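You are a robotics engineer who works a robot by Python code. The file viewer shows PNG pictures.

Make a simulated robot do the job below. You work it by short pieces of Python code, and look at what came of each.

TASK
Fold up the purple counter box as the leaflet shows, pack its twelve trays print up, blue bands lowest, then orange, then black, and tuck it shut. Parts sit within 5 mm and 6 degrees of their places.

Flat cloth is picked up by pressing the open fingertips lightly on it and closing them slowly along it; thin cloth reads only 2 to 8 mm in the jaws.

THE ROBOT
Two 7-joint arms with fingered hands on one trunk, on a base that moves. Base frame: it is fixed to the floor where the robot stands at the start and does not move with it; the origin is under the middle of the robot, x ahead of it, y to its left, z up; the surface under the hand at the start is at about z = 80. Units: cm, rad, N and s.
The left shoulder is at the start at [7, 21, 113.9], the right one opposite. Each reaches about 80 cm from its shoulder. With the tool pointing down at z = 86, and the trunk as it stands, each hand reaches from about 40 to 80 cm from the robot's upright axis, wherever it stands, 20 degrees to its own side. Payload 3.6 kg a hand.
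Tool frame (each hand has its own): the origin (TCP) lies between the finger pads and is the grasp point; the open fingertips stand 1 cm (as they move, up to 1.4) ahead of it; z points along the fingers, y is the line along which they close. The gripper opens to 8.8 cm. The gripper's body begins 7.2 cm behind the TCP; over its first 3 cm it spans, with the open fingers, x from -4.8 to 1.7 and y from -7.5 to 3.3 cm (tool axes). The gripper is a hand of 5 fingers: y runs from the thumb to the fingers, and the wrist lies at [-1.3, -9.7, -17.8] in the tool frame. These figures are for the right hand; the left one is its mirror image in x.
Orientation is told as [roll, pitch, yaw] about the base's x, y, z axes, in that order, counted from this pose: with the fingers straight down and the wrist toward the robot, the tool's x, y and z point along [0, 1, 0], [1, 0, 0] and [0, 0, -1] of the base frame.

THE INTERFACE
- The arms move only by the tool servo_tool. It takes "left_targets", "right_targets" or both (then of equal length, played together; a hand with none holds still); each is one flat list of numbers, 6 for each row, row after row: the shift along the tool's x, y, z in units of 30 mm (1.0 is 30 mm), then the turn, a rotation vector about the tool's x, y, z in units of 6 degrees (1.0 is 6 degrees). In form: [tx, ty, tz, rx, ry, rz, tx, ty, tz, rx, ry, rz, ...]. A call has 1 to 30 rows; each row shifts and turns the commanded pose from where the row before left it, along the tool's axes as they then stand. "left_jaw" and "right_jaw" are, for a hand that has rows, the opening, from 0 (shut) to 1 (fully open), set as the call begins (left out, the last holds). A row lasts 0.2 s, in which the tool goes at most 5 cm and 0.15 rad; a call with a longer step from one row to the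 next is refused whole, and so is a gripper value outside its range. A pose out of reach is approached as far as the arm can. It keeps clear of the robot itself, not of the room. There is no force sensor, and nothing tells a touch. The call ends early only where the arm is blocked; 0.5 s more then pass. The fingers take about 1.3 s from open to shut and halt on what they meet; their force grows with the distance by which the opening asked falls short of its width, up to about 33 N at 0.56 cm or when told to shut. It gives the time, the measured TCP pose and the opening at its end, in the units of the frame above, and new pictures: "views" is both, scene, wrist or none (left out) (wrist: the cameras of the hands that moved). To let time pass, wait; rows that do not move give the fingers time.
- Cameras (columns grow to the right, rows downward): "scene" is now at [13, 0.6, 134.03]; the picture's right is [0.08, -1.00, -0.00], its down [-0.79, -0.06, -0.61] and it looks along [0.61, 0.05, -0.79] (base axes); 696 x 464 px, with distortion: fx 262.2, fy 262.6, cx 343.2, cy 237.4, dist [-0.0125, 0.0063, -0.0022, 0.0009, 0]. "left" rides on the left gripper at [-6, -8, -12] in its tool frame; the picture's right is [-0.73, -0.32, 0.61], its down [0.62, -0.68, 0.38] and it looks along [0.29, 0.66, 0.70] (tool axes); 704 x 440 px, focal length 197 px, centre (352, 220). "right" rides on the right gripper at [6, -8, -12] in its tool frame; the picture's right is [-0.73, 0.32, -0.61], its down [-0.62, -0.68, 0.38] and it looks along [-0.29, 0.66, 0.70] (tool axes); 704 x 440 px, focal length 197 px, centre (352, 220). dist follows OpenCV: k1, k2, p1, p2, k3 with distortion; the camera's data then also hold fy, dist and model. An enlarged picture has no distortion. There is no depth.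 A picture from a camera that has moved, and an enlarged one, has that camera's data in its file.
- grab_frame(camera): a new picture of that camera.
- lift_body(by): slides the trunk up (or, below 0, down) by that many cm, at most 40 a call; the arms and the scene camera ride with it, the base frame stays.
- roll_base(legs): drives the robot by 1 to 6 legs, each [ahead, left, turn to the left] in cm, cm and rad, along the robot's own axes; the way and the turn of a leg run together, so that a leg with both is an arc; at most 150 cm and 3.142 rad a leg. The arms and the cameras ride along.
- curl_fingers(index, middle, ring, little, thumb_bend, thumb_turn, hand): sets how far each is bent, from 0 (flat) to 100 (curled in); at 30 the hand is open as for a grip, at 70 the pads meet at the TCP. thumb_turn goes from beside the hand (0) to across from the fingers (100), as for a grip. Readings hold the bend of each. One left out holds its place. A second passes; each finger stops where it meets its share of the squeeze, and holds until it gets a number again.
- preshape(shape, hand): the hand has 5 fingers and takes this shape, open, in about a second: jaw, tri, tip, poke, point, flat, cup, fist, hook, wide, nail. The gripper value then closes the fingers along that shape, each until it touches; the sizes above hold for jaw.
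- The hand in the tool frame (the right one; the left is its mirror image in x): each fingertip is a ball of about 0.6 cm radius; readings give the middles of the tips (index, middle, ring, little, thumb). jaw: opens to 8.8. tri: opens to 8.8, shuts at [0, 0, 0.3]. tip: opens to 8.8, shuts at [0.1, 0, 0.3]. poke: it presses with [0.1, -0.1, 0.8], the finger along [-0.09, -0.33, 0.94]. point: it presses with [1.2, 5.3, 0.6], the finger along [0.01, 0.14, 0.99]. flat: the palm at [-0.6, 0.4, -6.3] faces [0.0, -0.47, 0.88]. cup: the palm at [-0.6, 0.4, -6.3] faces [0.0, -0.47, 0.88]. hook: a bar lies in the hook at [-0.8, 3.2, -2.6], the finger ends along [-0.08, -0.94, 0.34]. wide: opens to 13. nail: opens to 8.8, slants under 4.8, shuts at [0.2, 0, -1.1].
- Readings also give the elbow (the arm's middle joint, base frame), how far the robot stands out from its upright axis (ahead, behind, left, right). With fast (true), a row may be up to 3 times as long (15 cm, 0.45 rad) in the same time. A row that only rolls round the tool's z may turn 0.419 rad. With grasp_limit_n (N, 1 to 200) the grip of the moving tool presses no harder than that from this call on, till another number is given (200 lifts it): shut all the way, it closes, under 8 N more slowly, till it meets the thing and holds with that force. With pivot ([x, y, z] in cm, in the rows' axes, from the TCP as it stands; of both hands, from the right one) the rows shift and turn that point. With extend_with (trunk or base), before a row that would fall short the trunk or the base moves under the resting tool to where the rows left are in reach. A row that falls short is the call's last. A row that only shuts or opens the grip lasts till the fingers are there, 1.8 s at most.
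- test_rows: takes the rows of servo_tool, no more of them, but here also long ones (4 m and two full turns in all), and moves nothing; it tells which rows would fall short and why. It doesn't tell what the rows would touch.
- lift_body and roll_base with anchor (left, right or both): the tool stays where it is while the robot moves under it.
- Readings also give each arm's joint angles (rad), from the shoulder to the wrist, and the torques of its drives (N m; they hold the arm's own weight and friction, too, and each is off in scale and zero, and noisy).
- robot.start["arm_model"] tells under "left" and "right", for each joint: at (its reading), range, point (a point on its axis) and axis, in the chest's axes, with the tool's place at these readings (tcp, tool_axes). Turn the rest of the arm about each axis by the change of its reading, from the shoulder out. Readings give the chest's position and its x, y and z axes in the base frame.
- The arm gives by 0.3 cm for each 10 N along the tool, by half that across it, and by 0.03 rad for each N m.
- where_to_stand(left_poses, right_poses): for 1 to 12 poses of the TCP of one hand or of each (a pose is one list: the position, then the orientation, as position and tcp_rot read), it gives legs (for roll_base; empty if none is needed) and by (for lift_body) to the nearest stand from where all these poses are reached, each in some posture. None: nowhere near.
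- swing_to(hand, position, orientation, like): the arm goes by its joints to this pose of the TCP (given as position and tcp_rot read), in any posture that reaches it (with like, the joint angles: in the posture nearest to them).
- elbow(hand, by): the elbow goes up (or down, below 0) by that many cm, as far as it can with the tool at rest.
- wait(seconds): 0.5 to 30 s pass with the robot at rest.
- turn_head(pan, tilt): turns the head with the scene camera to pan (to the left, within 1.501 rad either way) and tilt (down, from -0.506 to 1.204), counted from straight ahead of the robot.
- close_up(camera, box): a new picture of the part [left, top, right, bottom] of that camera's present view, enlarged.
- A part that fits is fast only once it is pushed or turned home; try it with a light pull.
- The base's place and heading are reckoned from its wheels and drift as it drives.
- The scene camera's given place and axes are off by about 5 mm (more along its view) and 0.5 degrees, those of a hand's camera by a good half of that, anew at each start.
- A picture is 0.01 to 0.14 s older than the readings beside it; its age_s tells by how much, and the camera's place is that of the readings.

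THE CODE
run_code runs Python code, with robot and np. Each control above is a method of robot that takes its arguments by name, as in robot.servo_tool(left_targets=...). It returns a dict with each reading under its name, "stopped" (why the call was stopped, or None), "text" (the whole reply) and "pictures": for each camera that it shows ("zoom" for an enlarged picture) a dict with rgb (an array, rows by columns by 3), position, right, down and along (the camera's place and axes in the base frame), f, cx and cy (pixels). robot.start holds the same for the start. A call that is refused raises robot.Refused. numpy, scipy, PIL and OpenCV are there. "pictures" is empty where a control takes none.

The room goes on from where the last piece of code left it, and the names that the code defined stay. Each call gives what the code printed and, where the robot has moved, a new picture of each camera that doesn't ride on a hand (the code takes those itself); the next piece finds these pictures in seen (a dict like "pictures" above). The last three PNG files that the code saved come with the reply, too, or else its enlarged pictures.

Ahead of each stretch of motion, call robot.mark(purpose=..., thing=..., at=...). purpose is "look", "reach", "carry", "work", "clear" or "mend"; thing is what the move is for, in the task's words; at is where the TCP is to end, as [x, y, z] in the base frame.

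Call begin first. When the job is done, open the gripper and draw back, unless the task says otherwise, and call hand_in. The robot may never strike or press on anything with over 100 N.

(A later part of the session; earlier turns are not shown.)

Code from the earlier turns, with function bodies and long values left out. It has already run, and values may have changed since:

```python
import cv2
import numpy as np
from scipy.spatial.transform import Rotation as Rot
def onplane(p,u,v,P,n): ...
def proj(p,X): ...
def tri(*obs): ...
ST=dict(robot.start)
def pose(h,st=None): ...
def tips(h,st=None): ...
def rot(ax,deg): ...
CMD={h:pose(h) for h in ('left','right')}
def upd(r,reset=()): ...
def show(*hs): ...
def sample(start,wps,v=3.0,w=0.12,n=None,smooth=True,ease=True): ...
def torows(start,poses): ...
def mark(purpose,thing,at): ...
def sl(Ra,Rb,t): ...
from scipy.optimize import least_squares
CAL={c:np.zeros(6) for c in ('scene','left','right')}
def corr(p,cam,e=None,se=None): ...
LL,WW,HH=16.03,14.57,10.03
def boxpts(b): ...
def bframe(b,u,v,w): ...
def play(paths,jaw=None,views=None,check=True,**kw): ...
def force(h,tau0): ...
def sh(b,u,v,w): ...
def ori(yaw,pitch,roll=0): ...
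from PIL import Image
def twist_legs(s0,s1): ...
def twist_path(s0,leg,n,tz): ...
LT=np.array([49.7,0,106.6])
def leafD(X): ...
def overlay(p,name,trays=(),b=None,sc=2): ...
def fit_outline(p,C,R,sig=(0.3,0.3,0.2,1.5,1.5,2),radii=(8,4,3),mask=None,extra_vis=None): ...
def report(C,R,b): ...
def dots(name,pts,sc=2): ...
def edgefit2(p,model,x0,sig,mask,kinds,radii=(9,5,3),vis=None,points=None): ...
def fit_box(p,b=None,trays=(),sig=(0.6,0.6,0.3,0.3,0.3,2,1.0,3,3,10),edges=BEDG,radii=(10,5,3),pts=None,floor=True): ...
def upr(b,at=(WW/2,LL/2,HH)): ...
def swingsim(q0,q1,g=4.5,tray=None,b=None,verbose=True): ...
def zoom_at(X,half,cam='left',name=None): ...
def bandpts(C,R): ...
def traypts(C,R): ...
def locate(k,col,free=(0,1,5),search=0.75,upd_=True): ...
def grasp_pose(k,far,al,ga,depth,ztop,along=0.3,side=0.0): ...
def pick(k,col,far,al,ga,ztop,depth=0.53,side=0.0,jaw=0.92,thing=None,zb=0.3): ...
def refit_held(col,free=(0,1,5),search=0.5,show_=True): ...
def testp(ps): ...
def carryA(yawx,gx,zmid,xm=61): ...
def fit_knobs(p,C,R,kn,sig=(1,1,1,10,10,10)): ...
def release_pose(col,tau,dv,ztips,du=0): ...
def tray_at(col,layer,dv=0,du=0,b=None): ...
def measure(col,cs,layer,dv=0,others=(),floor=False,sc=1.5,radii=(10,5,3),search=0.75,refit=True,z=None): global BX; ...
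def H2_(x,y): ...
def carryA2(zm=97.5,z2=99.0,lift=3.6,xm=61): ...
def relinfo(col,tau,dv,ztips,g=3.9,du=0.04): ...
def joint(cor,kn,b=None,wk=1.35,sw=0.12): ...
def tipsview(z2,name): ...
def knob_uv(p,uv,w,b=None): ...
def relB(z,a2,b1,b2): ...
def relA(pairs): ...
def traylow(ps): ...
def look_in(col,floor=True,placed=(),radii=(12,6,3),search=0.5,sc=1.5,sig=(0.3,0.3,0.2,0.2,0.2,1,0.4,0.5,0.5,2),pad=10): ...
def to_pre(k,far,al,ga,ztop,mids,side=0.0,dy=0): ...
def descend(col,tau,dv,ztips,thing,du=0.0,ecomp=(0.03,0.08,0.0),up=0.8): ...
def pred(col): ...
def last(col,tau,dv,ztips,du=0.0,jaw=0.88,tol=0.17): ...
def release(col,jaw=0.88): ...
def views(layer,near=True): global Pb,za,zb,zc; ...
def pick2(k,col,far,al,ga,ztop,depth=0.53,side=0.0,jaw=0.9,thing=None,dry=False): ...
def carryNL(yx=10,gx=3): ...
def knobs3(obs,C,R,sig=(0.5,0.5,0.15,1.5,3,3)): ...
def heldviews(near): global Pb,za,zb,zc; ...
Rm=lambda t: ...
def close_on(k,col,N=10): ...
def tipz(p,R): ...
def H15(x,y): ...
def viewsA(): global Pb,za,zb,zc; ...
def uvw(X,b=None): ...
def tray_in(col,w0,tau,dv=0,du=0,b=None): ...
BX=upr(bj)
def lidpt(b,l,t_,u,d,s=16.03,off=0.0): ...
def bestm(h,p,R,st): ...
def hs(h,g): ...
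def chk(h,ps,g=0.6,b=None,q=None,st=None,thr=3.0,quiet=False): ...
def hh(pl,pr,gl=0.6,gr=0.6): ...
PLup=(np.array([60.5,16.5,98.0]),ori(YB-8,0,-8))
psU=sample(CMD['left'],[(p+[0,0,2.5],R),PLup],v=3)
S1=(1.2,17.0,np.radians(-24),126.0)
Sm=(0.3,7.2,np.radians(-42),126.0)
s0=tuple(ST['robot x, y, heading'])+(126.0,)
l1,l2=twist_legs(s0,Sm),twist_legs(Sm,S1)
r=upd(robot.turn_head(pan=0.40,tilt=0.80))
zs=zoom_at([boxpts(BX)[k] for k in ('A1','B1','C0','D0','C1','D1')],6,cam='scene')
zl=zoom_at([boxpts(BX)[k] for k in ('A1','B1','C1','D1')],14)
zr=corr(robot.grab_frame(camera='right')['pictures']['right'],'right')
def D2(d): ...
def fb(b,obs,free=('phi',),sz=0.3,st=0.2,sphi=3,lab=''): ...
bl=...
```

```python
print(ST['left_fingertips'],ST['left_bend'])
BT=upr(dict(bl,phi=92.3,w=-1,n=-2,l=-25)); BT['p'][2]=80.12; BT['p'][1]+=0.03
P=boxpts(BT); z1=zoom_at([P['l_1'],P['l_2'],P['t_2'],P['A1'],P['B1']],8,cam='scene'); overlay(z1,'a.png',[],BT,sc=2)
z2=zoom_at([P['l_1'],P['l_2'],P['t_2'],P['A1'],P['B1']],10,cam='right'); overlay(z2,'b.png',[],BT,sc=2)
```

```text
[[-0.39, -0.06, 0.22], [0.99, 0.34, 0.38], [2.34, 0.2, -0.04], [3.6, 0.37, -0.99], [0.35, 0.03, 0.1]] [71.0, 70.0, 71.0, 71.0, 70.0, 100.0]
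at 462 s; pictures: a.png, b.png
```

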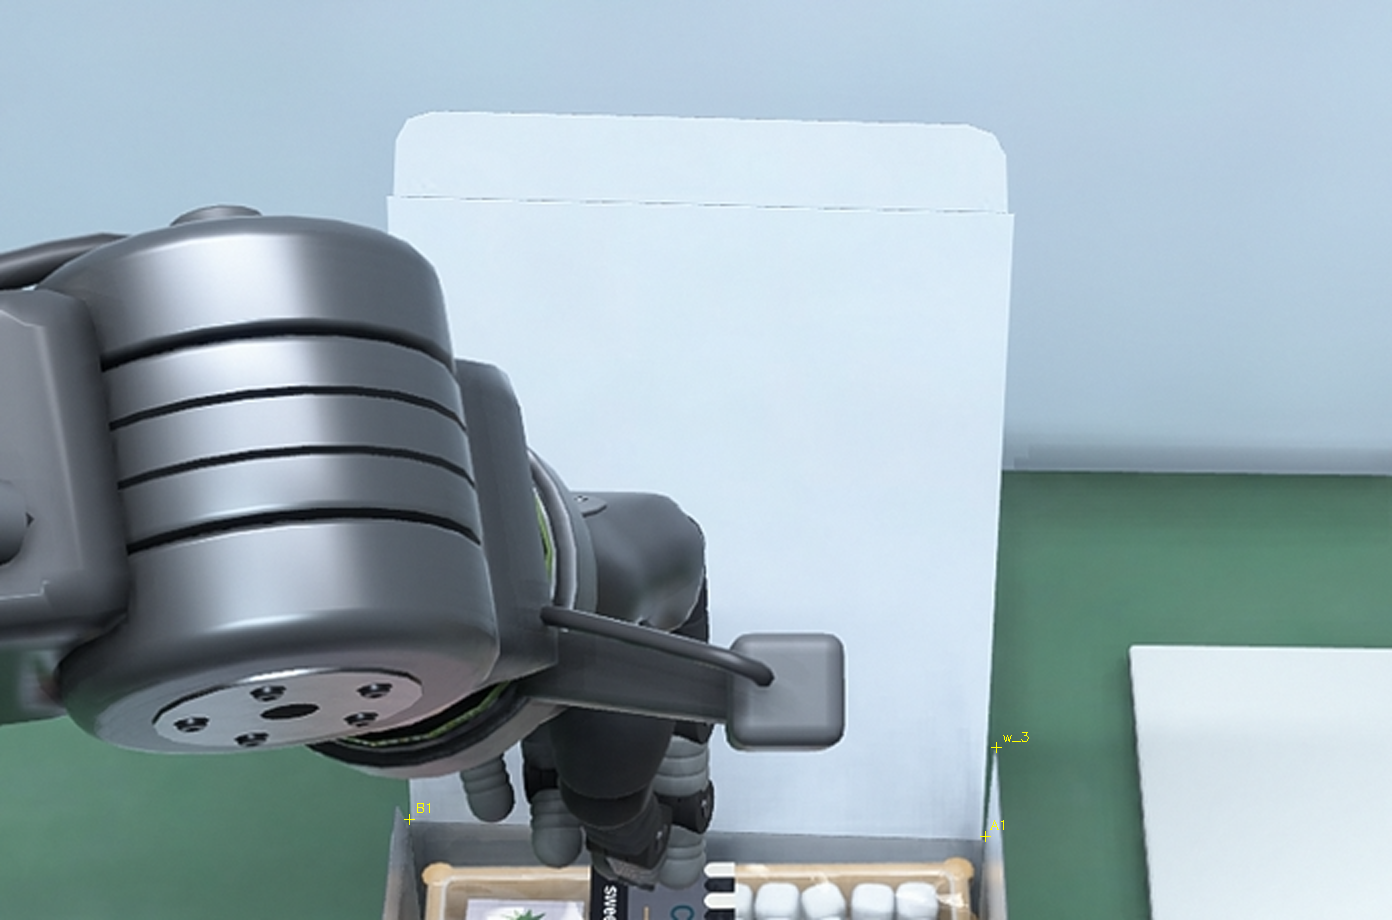

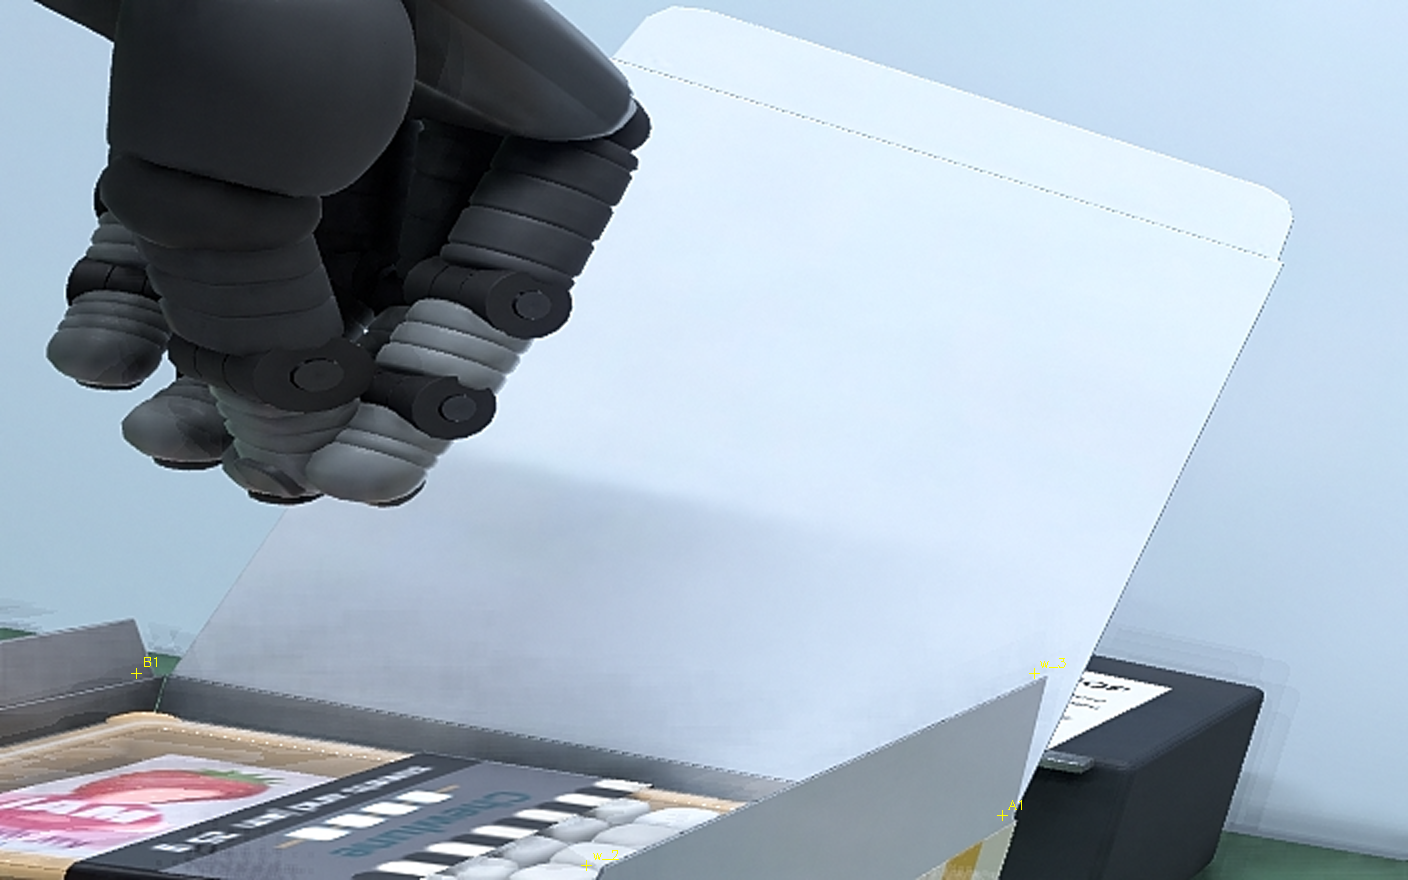

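```python
def fitlid():
    obs=[(zs,0,dict(B1=(388,88),A1=(949,108),C1=(329,606),D1=(979,630),C0=(366,836),D0=(957,859))),(z1,0,dict(l_1=(1014,214),l_2=(387,196),A1=(981,839),B1=(409,821),t_2=(968,125),t_3=(435,112))),
         (zr,1,dict(D1=(131,621),D0=(76,802),l_1=(383,359),l_2=(194,307),w_2=(190,529))),(z2,1,dict(l_1=(1284,265),B1=(165,676),A1=(1014,820),w_3=(1047,677),w_2=(601,868)))]
    def mk(x,j):
        b=dict(BT,p=BT['p']+x[3*j:3*j+3],R=rot([0,0,1],x[6+j])@BT['R'],l=x[8],t=x[9],w=x[12]); P=boxpts(b)
        for k,u,d in (('l_1',x[13],0),('l_2',WW-x[13],0),('t_2',1.1,x[11]),('t_3',WW-1.1,x[11])): P[k]=lidpt(b,x[8],x[9],u,d,s=x[10])
        return P
    def res(x): return np.r_[np.concatenate([(proj(p,mk(x,j)[k])[0]-H2_(*uv))/0.8 for p,j,d in obs for k,uv in d.items()]),x[:6]/0.5,x[6:8]/0.7,x[9]/5,(x[13]-0.1)/0.1]
    s=least_squares(res,np.r_[np.zeros(8),-25,0,16.03,2.05,0,0.1],loss='soft_l1'); sd=np.sqrt(np.diag(np.linalg.inv(s.jac.T@s.jac))); print(s.x.round(2)); print(sd.round(2)); print(s.fun.round(1))
fitlid()
```

```text
[ -0.13  -0.01  -0.04   0.19  -0.17  -0.1   -0.12  -0.58 -21.31  -5.21  15.99   1.94  -1.71   0.05]
[0.07 0.02 0.09 0.08 0.05 0.04 0.08 0.08 0.32 8.43 0.05 0.06 0.47 0.03]
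[ 1.   0.8 -0.2 -0.8 -1.7 -0.6 -0.6 -0.3  1.4 -0.2 -0.1  0.3 -1.  -1.7 -0.   0.3  2.7  1.   0.4  1.   1.2 -0.2 -2.8  0.2  0.3  0.1  0.4  1.3  0.1
  3.  -2.1 -0.2 -0.5  3.7 -0.   0.4  0.1 -0.5 -0.2 -1.6  0.3  0.2 -0.1 -0.2 -0.3 -0.  -0.1  0.4 -0.3 -0.2 -0.2 -0.8 -1.  -0.5]
at 462 s; pictures: none, as the robot has not moved
```

```python
BT['l']=-21.3; BT['w']=-1.5; YB=np.degrees(np.arctan2(-BT['R'][0,0],BT['R'][1,0])); print(YB,BT['p'])
LB=np.array([34.8,0,80.6]); 
_leafD=leafD
def leafD(X):
    return _leafD(np.asarray(X,float)-[0.1,1.0,0])     # odometry drift since the leaflet was measured
print(np.ravel(onplane(zr,*H2_(499,400),LB,np.cross(LT-LB,[0,1,0]))) if 0 else tri([(zr,H2_(499,400))]) if 0 else '')
sc_=corr(seen['scene'],'scene') if 'scene' in seen else None
def tipat(X,R,tip): return (np.array(X)-R@np.array(tip),R)
IL,IR=[-0.45,0.0,0.25],[0.45,0.0,0.25]
RL_=ori(YB,5,-15); RR_=ori(YB,15,12)
Lpre=tipat(sh(BT,WW+0.6+0.7,2.0,7.8),RL_,IL); Rpre=tipat(sh(BT,-0.6-0.7,14.2,7.8),RR_,IR)
n=12
pl=sample(CMD['left'],[(np.array([64.0,24.5,96.5]),sl(CMD['left'][1],RL_,0.7)),(Lpre[0]+[-0.3,0.9,3.5],RL_),Lpre],n=n); chk('left',pl,0.3)
R0_=CMD['right'][1]
pr=sample(CMD['right'],[(np.array([37.5,-1,102.]),sl(R0_,RR_,0.4)),(np.array([43.5,5.8,95.5]),sl(R0_,RR_,0.85)),(Rpre[0]+[-2.5,-0.4,2.0],RR_),Rpre],n=n); o=chk('right',pr,np.maximum(5-np.arange(n)*0.6,0.3),thr=8); print(hh(pl,pr))
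print([(round(float(x['m']),2),round(float(x['c']),1)) for x in o]); print(np.abs(np.reshape(torows(CMD['right'],pr),(-1,6))).max(0))
print(robot.test_rows(left_targets=torows(CMD['left'],pl),right_targets=torows(CMD['right'],pr))['text'][:300])
full=corr(robot.grab_frame(camera='scene')['pictures']['scene'],'scene'); print(proj(full,np.array([[49.8,-2.6,106.6],[34.9,-2.6,80.6]])))
```

```text
-3.2672799263751857 [68.32  9.53 80.12]

left 12 {'N': (0.63, 'idx', 11), 'Kw': (0.98, 'idx+', 11), 'n': (0.88, 'idx+', 11), 'l': (1.06, 'idx+', 11)} arm: m 0.33 clr 22.8 err 0.0 [ 0.93  1.1  -1.42  1.6   0.51 -0.62  1.47] [ 39.  52. 116.]
right 12 {'T': (0.66, 'idx', 11), 'Fw': (1.17, 'idx', 10), 'w': (0.84, 'idx+', 11), 'leaf': (2.88, 'litP+', 7), 'table': (6.51, 'mid', 11)} arm: m 0.03 clr 3.8 err 0.0 [ 0.77  0.19 -1.34  1.51  0.09 -0.89  1.19] [ 19. -16. 104.]
(14.1, 'cam', 'idxP+', 11)
[(0.06, 17.6), (0.03, 15.8), (0.03, 14.2), (0.05, 12.8), (0.11, 11.8), (0.2, 11.3), (0.21, 11.4), (0.26, 11.6), (0.32, 10.2), (0.39, 7.3), (0.48, 4.8), (0.52, 3.8)]
[0.88 0.66 0.98 0.89 0.12 0.25]
every row is in reach
left fingertips at the last pose, as now bent (base frame): [[67.1, 25.5, 88.0], [67.6, 26.9, 87.5], [67.6, 28.2, 87.5], [67.8, 29.7, 88.1], [67.2, 26.3, 87.9]]
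right fingertips at the last pose, as now bent (base frame): [[58.8, 8.3, 89.3], [58.9, 6.9, 88.9], [58.8, 5.5, 88.9]
[[429.98 248.13]
 [419.2  368.29]]
at 462 s; pictures: scene
```

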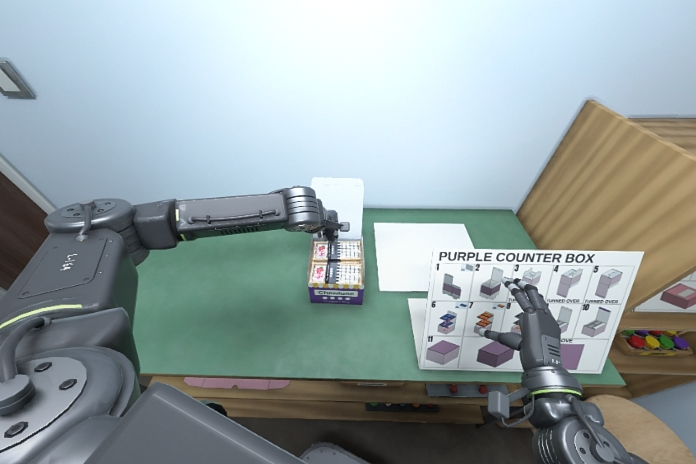

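```python
mark('reach','purple counter box',Rpre[0]); play({'left':pl,'right':pr},jaw={'right':0.0},grasp_limit_n=12); show('left'); show('right')
print(ST['left_fingertips'],ST['right_fingertips'],ST['right_elbow'])
def boxzoom(name='a.png',pad=9,draw=True):
    P=boxpts(BT); z=zoom_at([P[k] for k in ('A1','B1','C0','D0','C1','D1')],pad,cam='scene')
    if draw:
        overlay(z,name,[],None,sc=2); im=np.array(Image.open(name))
        for h in ('left','right'):
            X=tips(h)[0]; uv=(proj(z,X)[0]+.5)*2-.5; dpt=(X-z['position'])@z['along']; cv2.circle(im,(int(uv[0]),int(uv[1])),int(0.6*z['f']*2/dpt),(255,255,0),1)
        Image.fromarray(im).save(name)
    return z
zs=boxzoom()
def tipzoom(h,name,half=45):
    z=zoom_at([tips(h)[0]],half,cam=h); overlay(z,name,[],BT,sc=2); im=np.array(Image.open(name))
    for X in tips(h)[[0,4]]:
        uv=(proj(z,X)[0]+.5)*2-.5; dpt=(X-z['position'])@z['along']; cv2.circle(im,(int(uv[0]),int(uv[1])),int(0.6*z['f']*2/dpt),(255,255,0),1)
    Image.fromarray(im).save(name); return z
zl=tipzoom('left','b.png',60); zr=tipzoom('right','c.png',60)
print([np.round(uvw(tips(h)[0],BT),2) for h in ('left','right')])
```

```text
left p [67.26 26.   88.21] z [ 0.07 -0.27 -0.96] y [ 0.99 -0.06  0.09] err [0.02 0.09 0.17] 0.1deg gap 0.0 q [ 0.9   1.11 -1.38  1.62  0.52 -0.63  1.45]
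right p [54.08  8.13 88.03] z [ 0.27  0.19 -0.94] y [ 0.96 -0.05  0.26] err [ 0.11  0.14 -0.04] 0.2deg gap 0.0 q [ 0.76  0.18 -1.33  1.52  0.07 -0.9   1.19]
[[-0.4, -0.21, 0.14], [1.0, 0.55, 0.41], [2.34, 0.2, -0.04], [3.6, 0.37, -0.99], [0.28, 0.19, -0.05]] [[0.62, 0.31, 0.43], [-0.94, 0.09, 0.24], [-2.32, 0.22, 0.13], [-3.61, 0.54, -0.99], [-0.05, -0.15, 0.21]] [18.31, -16.13, 104.27]
[array([16.04,  2.2 ,  8.04]), array([-0.96, 13.77,  7.71])]
at 471 s; pictures: scene, a.png, b.png, c.png
```

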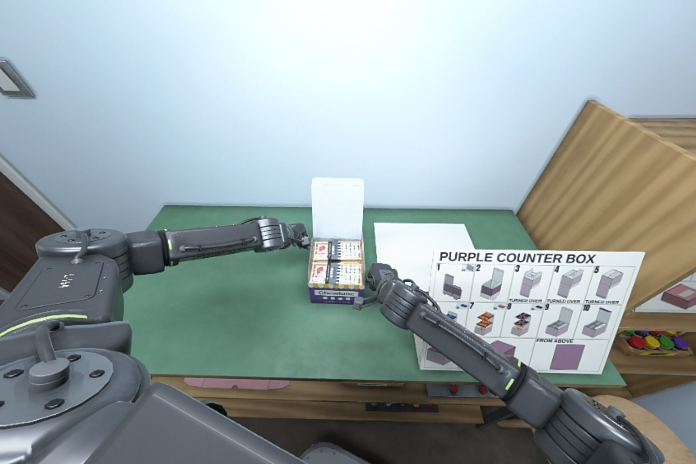

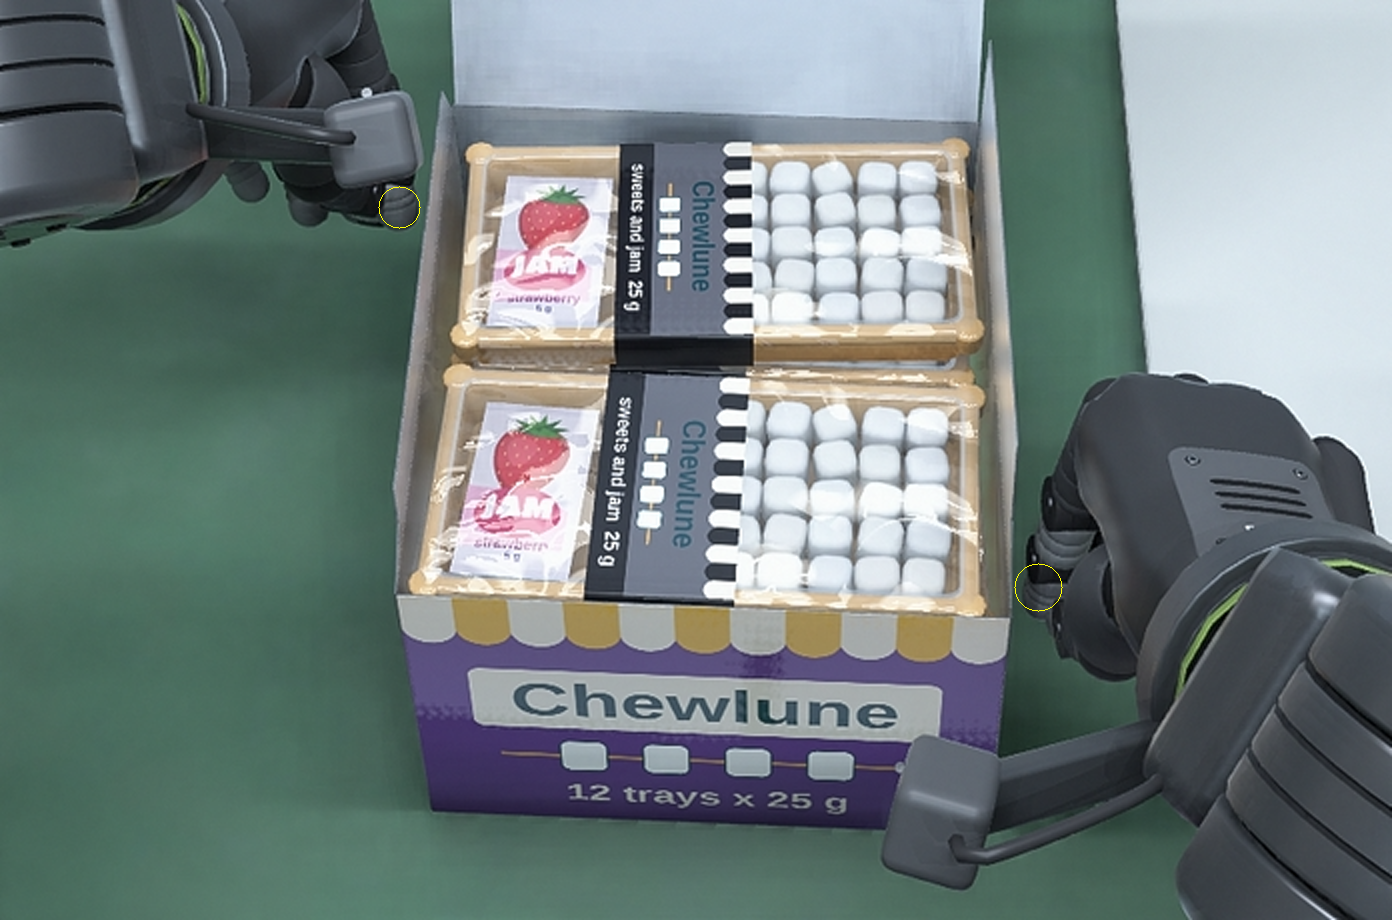

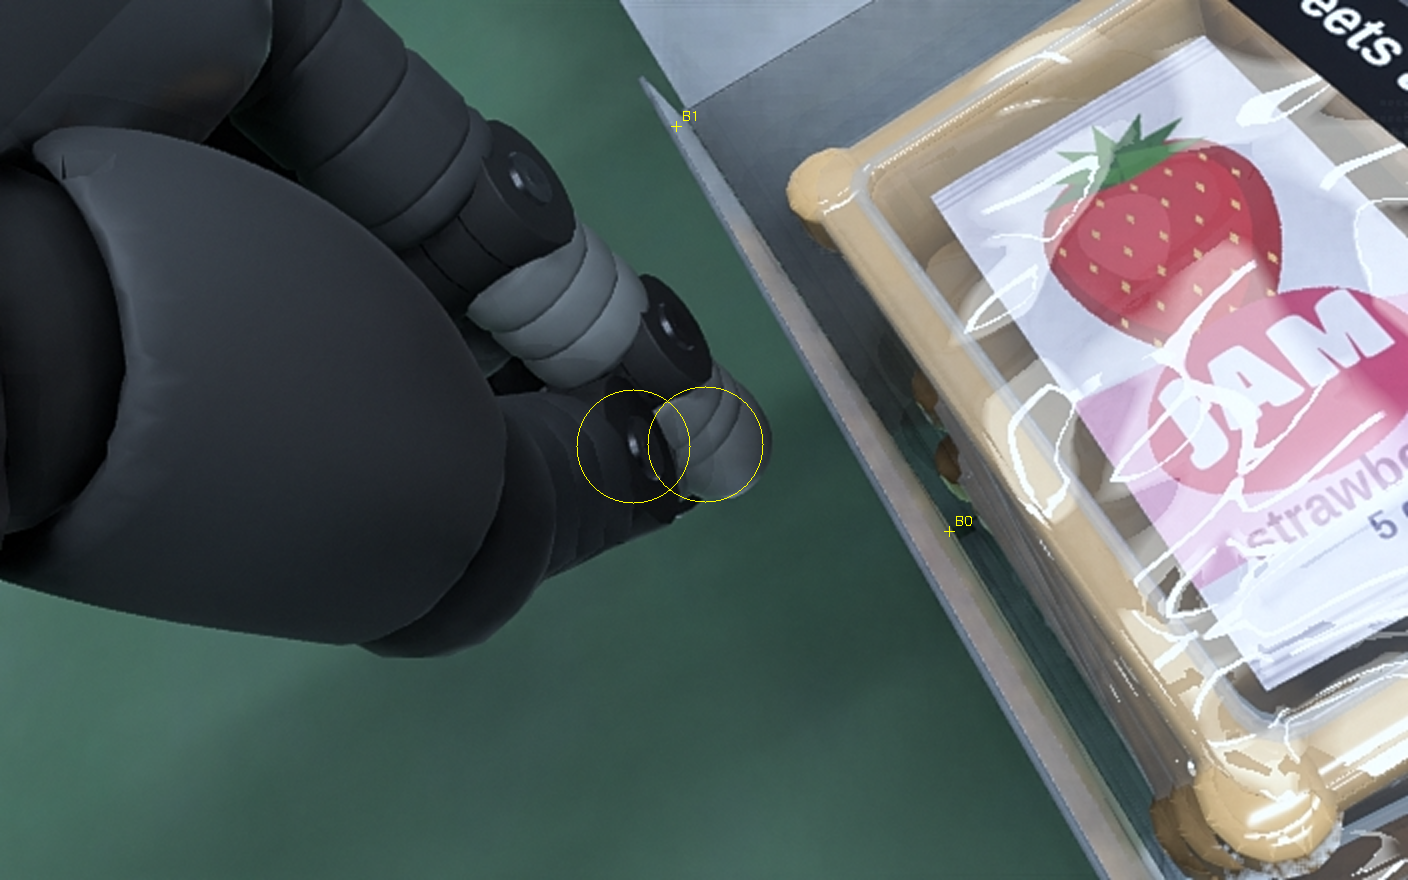

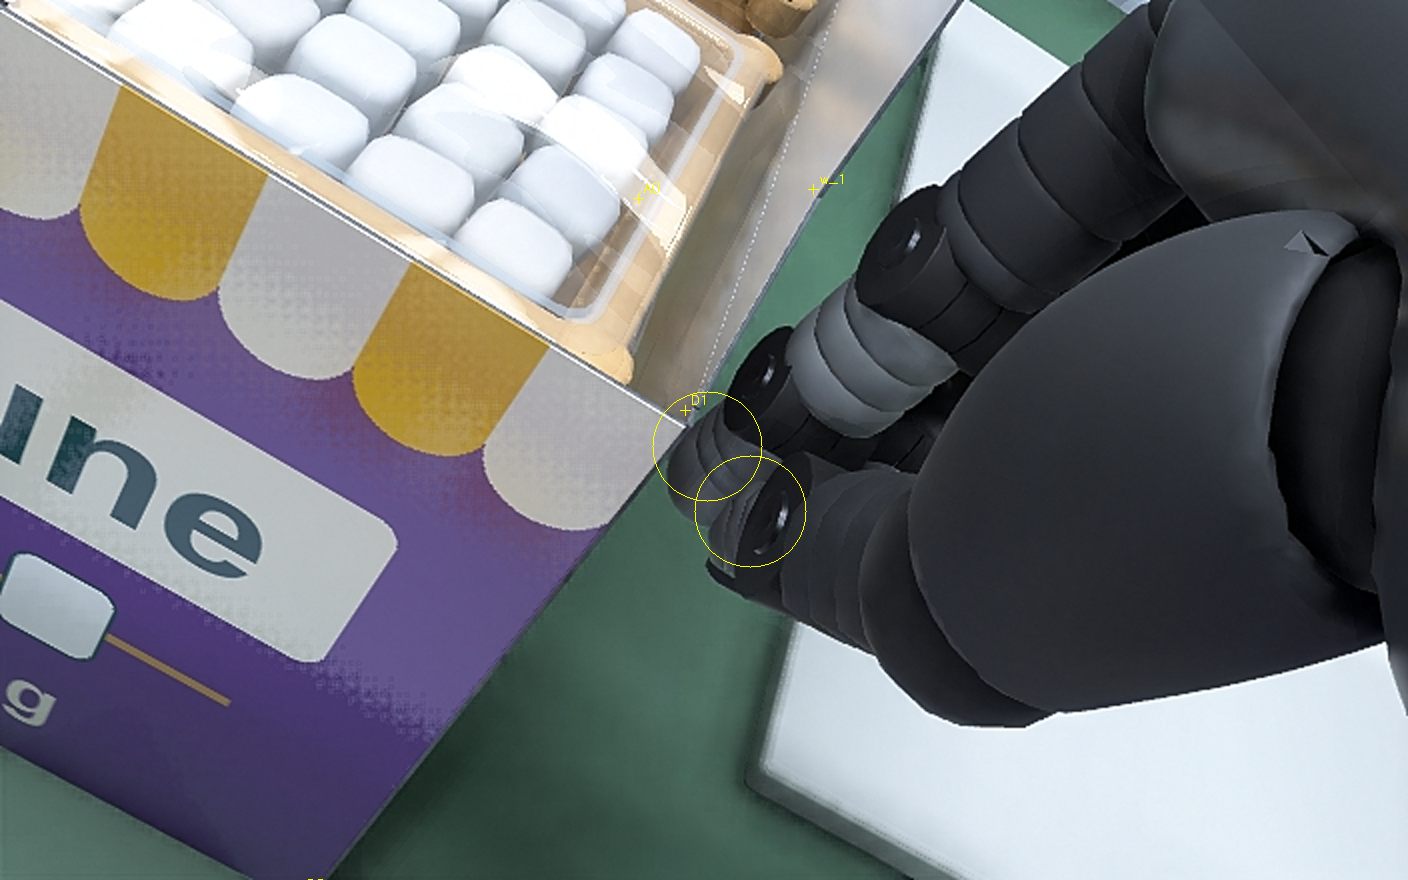

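```python
from scipy.ndimage import map_coordinates
B0=fb(BT,[(zs,D2(dict(B1=(452,106),A1=(984,122),C1=(398,595),D1=(1009,618),C0=(430,810),w_2=(1017,444),w_3=(991,41))))],free=('phi','w'),sz=0.5,st=0.3,lab='scene ref')
REF=(zs,B0)
def boxsamples(b):
    g=lambda a,c:np.array([(x,y) for x in a for y in c])
    F_=g(np.arange(0.2,11,0.06),np.arange(1.5,9.9,0.12)); F2=g(np.arange(11,14.4,0.06),np.arange(7,9.9,0.12)); F_=np.vstack([F_,F2]); D,C=sh(b,0,LL,0),sh(b,WW,LL,0)
    F=C+(D-C)*F_[:,:1]/WW+F_[:,1:]*b['R'][:,2]
    K_=np.vstack([g(np.arange(-0.15,0.5,0.02),np.arange(0.3,2.6,0.03)),g(np.arange(WW-0.5,WW+0.15,0.02),np.arange(0.5,2.6,0.03))]); K=np.array([lidpt(b,b['l'],0,0,0,s=0)])+K_[:,:1]*b['R'][:,0]+K_[:,1:]*(lidpt(b,b['l'],0,0,0,s=1)-lidpt(b,b['l'],0,0,0,s=0))
    K2_=g(np.arange(0.5,14,0.05),np.arange(9.65,10.4,0.04)); K2=b['p']+K2_[:,:1]*b['R'][:,0]+K2_[:,1:]*b['R'][:,2]
    return F,K,K2
def track_box(z,b0=None,ref=None):
    z0,B0_=ref or REF; gr=lambda p,s:cv2.GaussianBlur(np.asarray(p['rgb']).astype(np.float32).mean(2),(0,0),s)
    def smp(p,im,b): return [map_coordinates(im,proj(p,X)[:,::-1].T,order=1,mode='nearest') for X in boxsamples(b)]
    c0=sh(B0_,WW/2,LL/2,0)
    def mk(x):
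        b=dict(B0_,R=rot([0,0,1],x[2])@B0_['R'],phi=B0_['phi']+x[3],p=np.zeros(3)); b['p']=c0+[x[0],x[1],0]-sh(b,WW/2,LL/2,0); return b
    x=np.zeros(4)
    for s_ in (4,2,1):
        I0=smp(z0,gr(z0,s_),B0_); im=gr(z,s_); nz=lambda a:(a-a.mean())/a.std()
        s=least_squares(lambda x:np.concatenate([(nz(a)-nz(c))*w_ for a,c,w_ in zip(smp(z,im,mk(x)),I0,(1,2,1.5))]),x,loss='soft_l1',f_scale=0.2,diff_step=None,x_scale=[0.1,0.1,0.3,0.3],jac='3-point',max_nfev=25); x=s.x
    b=mk(x); P,P0=boxpts(b),boxpts(B0_); print('d',x.round(2),'phi %.2f'%b['phi'],'rms %.2f'%s.fun.std(),'B1',(P['B1']-P0['B1'])[:2].round(2),'D1',(P['D1']-P0['D1'])[:2].round(2)); return b
b_=track_box(boxzoom(draw=False))
U=BT['R'][:,0]; V=BT['R'][:,1]
def squeeze(dl,dr,n=2,vl=0,vr=0):
    (p,R),(p2,R2)=CMD['left'],CMD['right']; play({'left':sample(CMD['left'],[(p-dl*U+vl*V,R)],n=n),'right':sample(CMD['right'],[(p2+dr*U-vr*V,R2)],n=n)},check=False)
    print([np.round(uvw(tips(h)[0],BT),2) for h in ('left','right')],[np.round(uvw(pose(h)[0],BT),2) for h in ('left','right')])
mark('work','purple counter box',CMD['right'][0]+0.5*U); squeeze(1.0,0.5,3); zs=boxzoom(); b_=track_box(zs)
```

```text
scene ref A0 [68.15  9.55 80.17] yaw -3.01 tilt [ 0.27 -0.07] {'phi': '91.93+-0.37', 'w': '-0.25+-0.80'} [('B1', 0.7), ('A1', 1.2), ('C1', 2.0), ('D1', 1.1), ('C0', 0.9), ('w_2', 1.1), ('w_3', 0.2)]
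d [ 0.    0.    0.01 -0.01] phi 91.93 rms 0.03 B1 [-0.  0.] D1 [ 0. -0.]
[array([15.17,  2.19,  7.88]), array([-0.79, 14.09,  7.85])] [array([15.59,  1.99,  7.93]), array([-1.33, 14.32,  7.95])]
d [-0.01 -0.05 -0.11 -0.2 ] phi 91.73 rms 0.16 B1 [ 0.01 -0.09] D1 [-0.02 -0.  ]
at 475 s; pictures: scene, a.png
```

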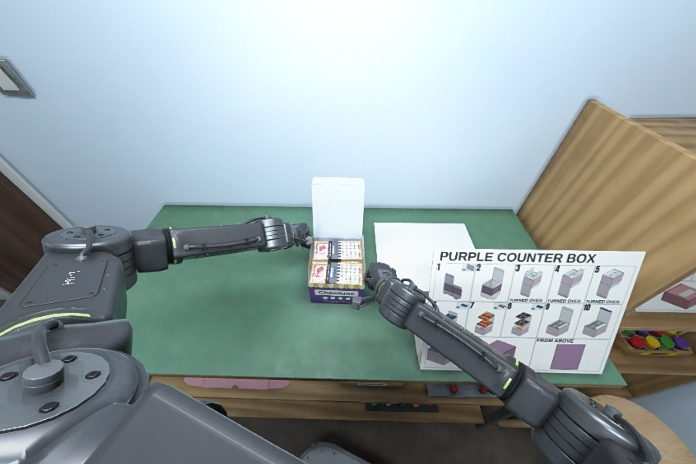

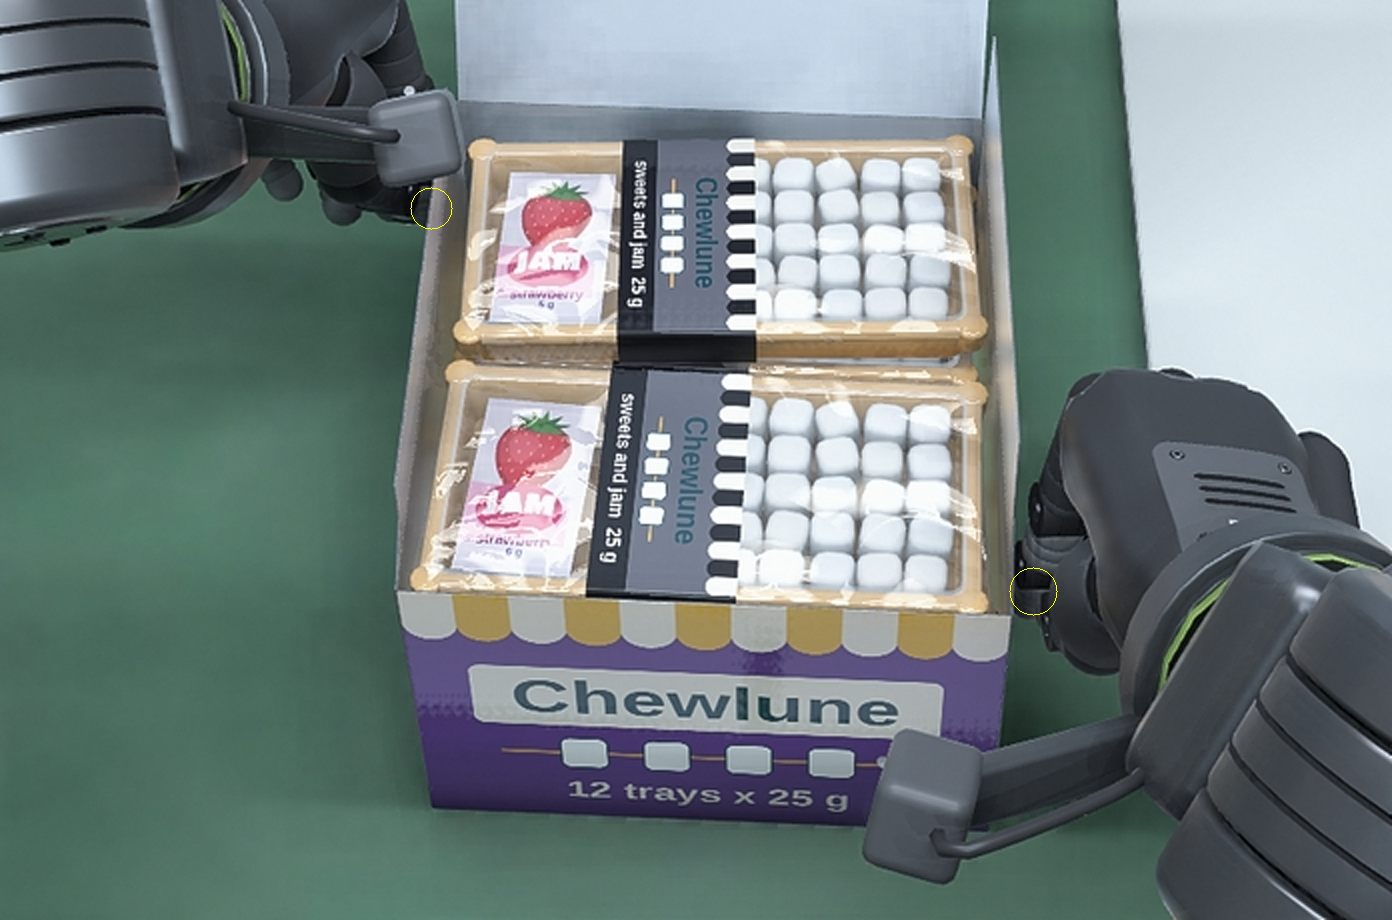

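```python
tauL=np.array(ST['left_joint torques']); tauR=np.array(ST['right_joint torques'])
squeeze(0.12,0.35,2); zs=boxzoom(); b_=track_box(zs); print(force('left',tauL).round(1),force('right',tauR).round(1))
```

```text
[array([14.98,  2.19,  7.83]), array([-0.59, 14.09,  7.7 ])] [array([15.4 ,  1.98,  7.88]), array([-1.08, 14.3 ,  7.83])]
d [-0.04 -0.04 -0.36 -1.3 ] phi 90.63 rms 0.16 B1 [-0.01 -0.28] D1 [-0.09  0.19]
[-1.8  0.2  1.2] [ 0.9  1.7 -0.2]
at 479 s; pictures: scene, a.png
```

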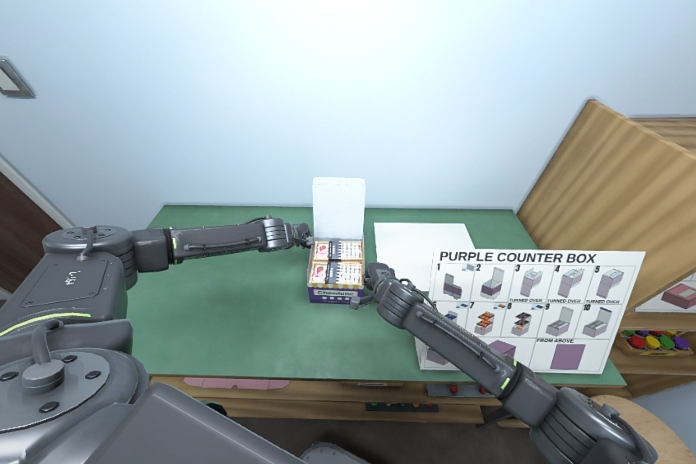

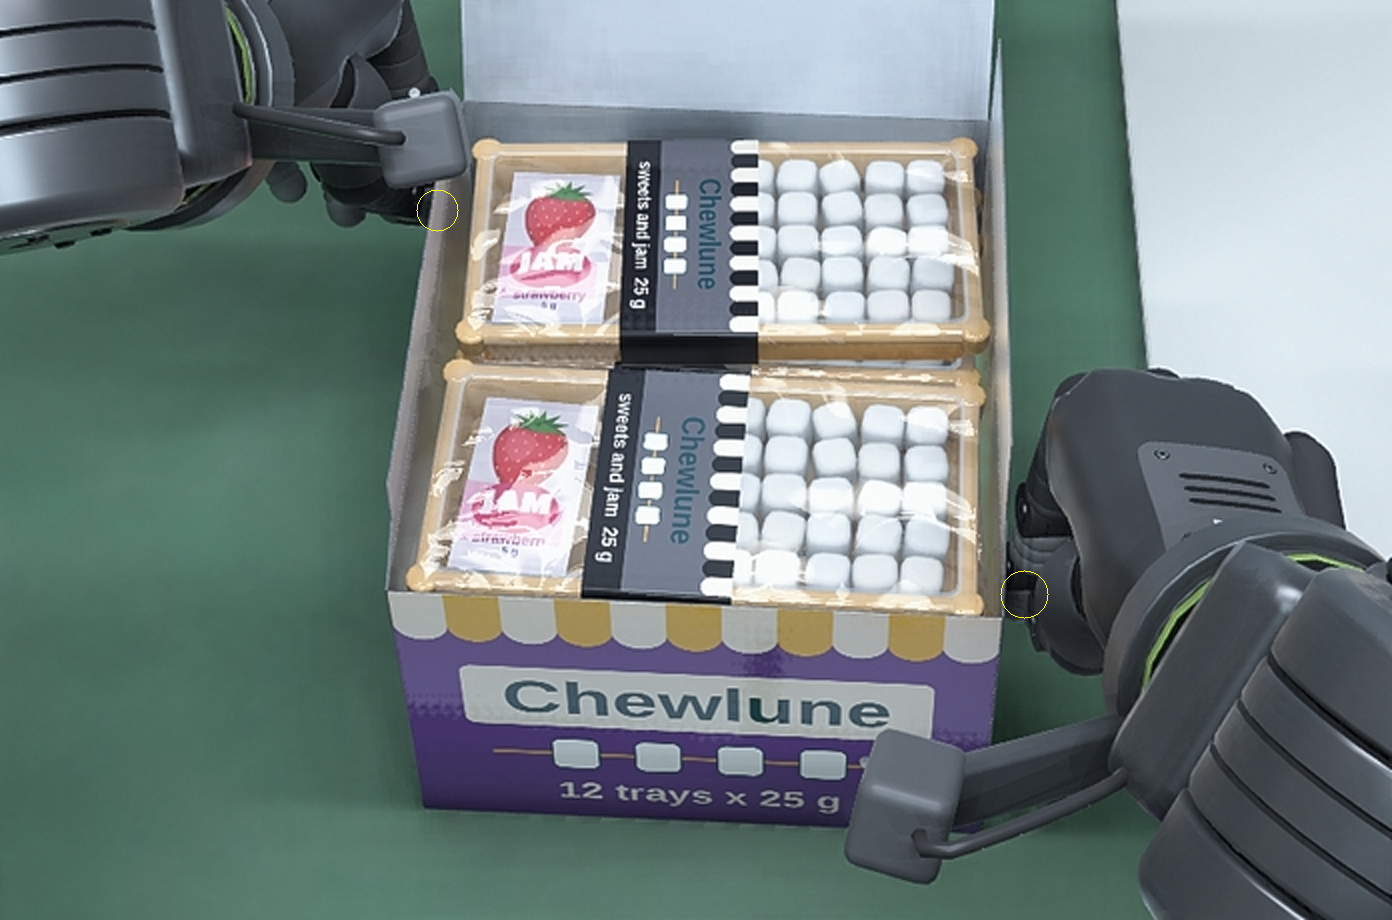

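```python
squeeze(0.13,0.17,2); zs=boxzoom(); b_=track_box(zs); print(force('left',tauL).round(1),force('right',tauR).round(1))
```

```text
[array([14.85,  2.31,  7.83]), array([-0.43, 14.03,  7.84])] [array([15.27,  2.11,  7.88]), array([-0.92, 14.24,  7.97])]
d [-0.08 -0.03 -0.51 -2.47] phi 89.46 rms 0.23 B1 [-0.04 -0.45] D1 [-0.13  0.39]
[-0.7 -0.9 -0.1] [ 1.3  2.1 -0.2]
at 482 s; pictures: scene, a.png
```

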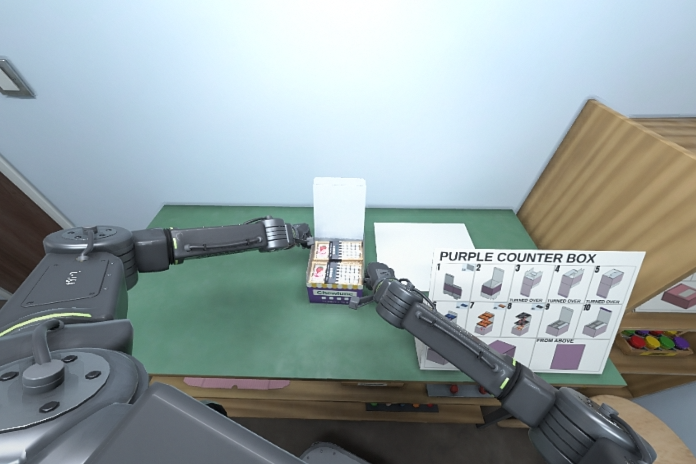

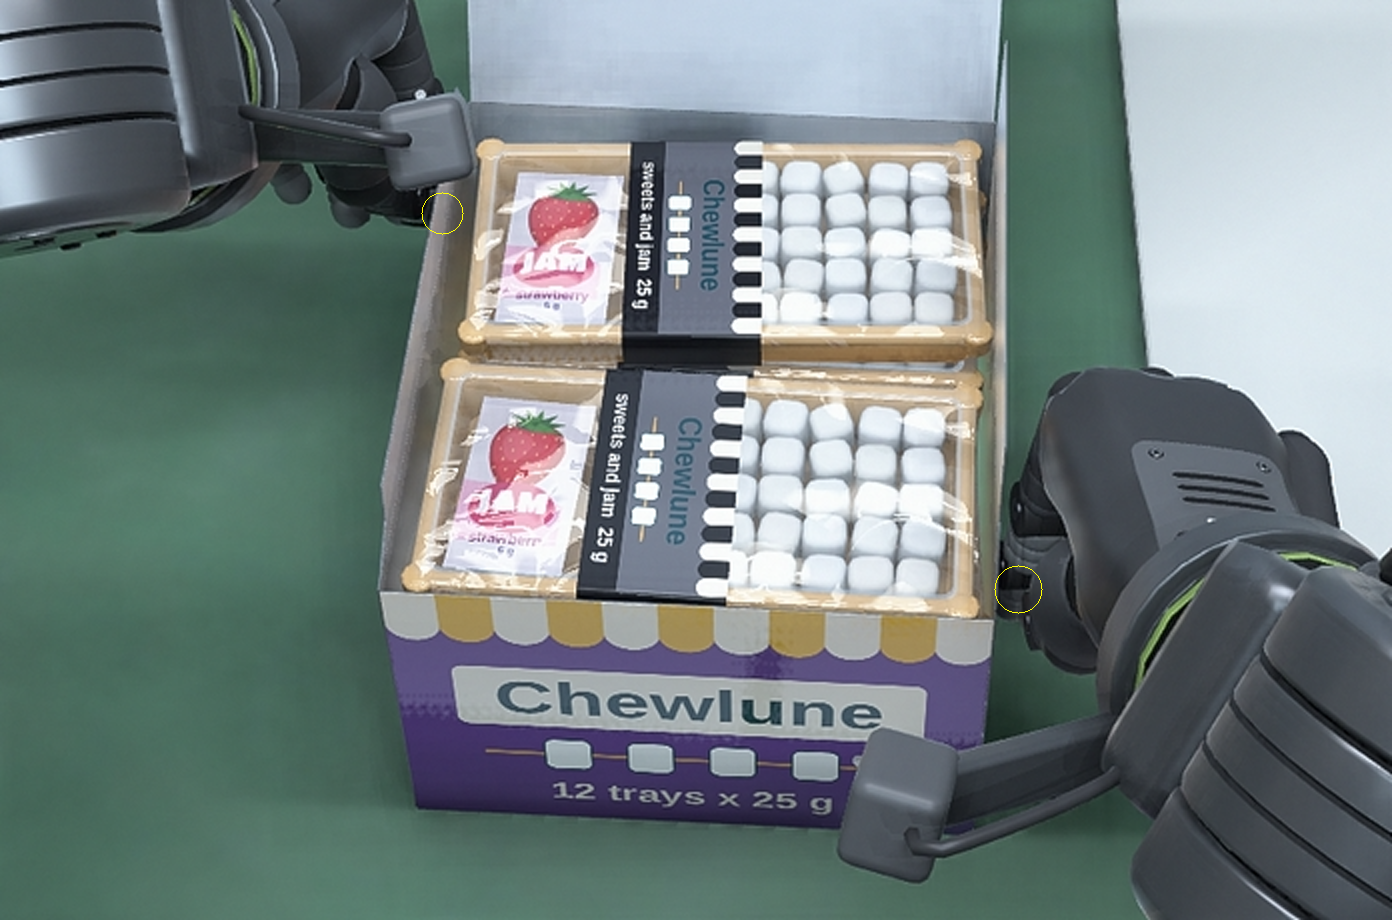

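```python
BT0=dict(BT)
def moved(b_):
    c=sh(BT0,WW/2,LL/2,0)+sh(b_,WW/2,LL/2,0)-sh(B0,WW/2,LL/2,0); b=dict(BT,R=b_['R']@B0['R'].T@BT0['R'],phi=92.27+b_['phi']-B0['phi'],p=np.zeros(3)); b['p']=c-sh(b,WW/2,LL/2,0); return b
BT=moved(b_); YB=np.degrees(np.arctan2(-BT['R'][0,0],BT['R'][1,0])); U,V=BT['R'][:,0],BT['R'][:,1]; print(BT['p'],BT['phi'],YB)
IL,IR=[-0.42,-0.15,0.18],[0.52,0.1,0.3]
RL2=ori(YB,5,-6); RR2=ori(YB,15,6)
L2=tipat(sh(BT,WW+1.15,4.0,HH+1.0),RL2,IL); R2_=tipat(sh(BT,-1.3,11.8,HH+3.0),RR2,IR)
(p,R),(p2,R2)=CMD['left'],CMD['right']
pl=sample(CMD['left'],[(p+0.6*U+[0,0,0.6],R),L2],n=5); pr=sample(CMD['right'],[(p2-0.7*U+[0,0,1.0],R2),R2_],n=5)
chk('left',pl,0.3); chk('right',pr,0.3,thr=5); print(hh(pl,pr))
mark('reach','dust flaps',R2_[0]); play({'left':pl,'right':pr}); zs=boxzoom(); b_=track_box(zs); print([np.round(uvw(tips(h)[0],BT),2) for h in ('left','right')])
```

```text
[68.15  9.09 80.12] 89.80276974195961 -3.7774738765709306
left 5 {'N': (0.26, 'idx', 0), 'Kw': (0.69, 'idx+', 0), 'n': (0.43, 'idx', 4), 'l': (0.77, 'idx+', 0)} arm: m 0.51 clr 24.4 err 0.0 [ 1.01  1.12 -1.44  1.78  0.5  -0.9   1.43] [ 40.  53. 118.]
right 5 {'T': (0.46, 'idx', 0), 'Fw': (1.22, 'th+', 0), 'w': (0.58, 'idx+', 0), 'leaf': (4.5, 'cuff', 0)} arm: m 0.32 clr 4.4 err 0.0 [ 0.87  0.12 -1.31  1.54  0.14 -1.09  1.12] [ 22. -15. 107.]
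(8.3, 'cam', 'cam', 4)
d [-0.08 -0.03 -0.72 -2.42] phi 89.51 rms 0.61 B1 [-0.01 -0.47] D1 [-0.15  0.42]
[array([15.78,  4.03, 11.15]), array([-1.37, 11.79, 13.16])]
at 485 s; pictures: scene, a.png
```

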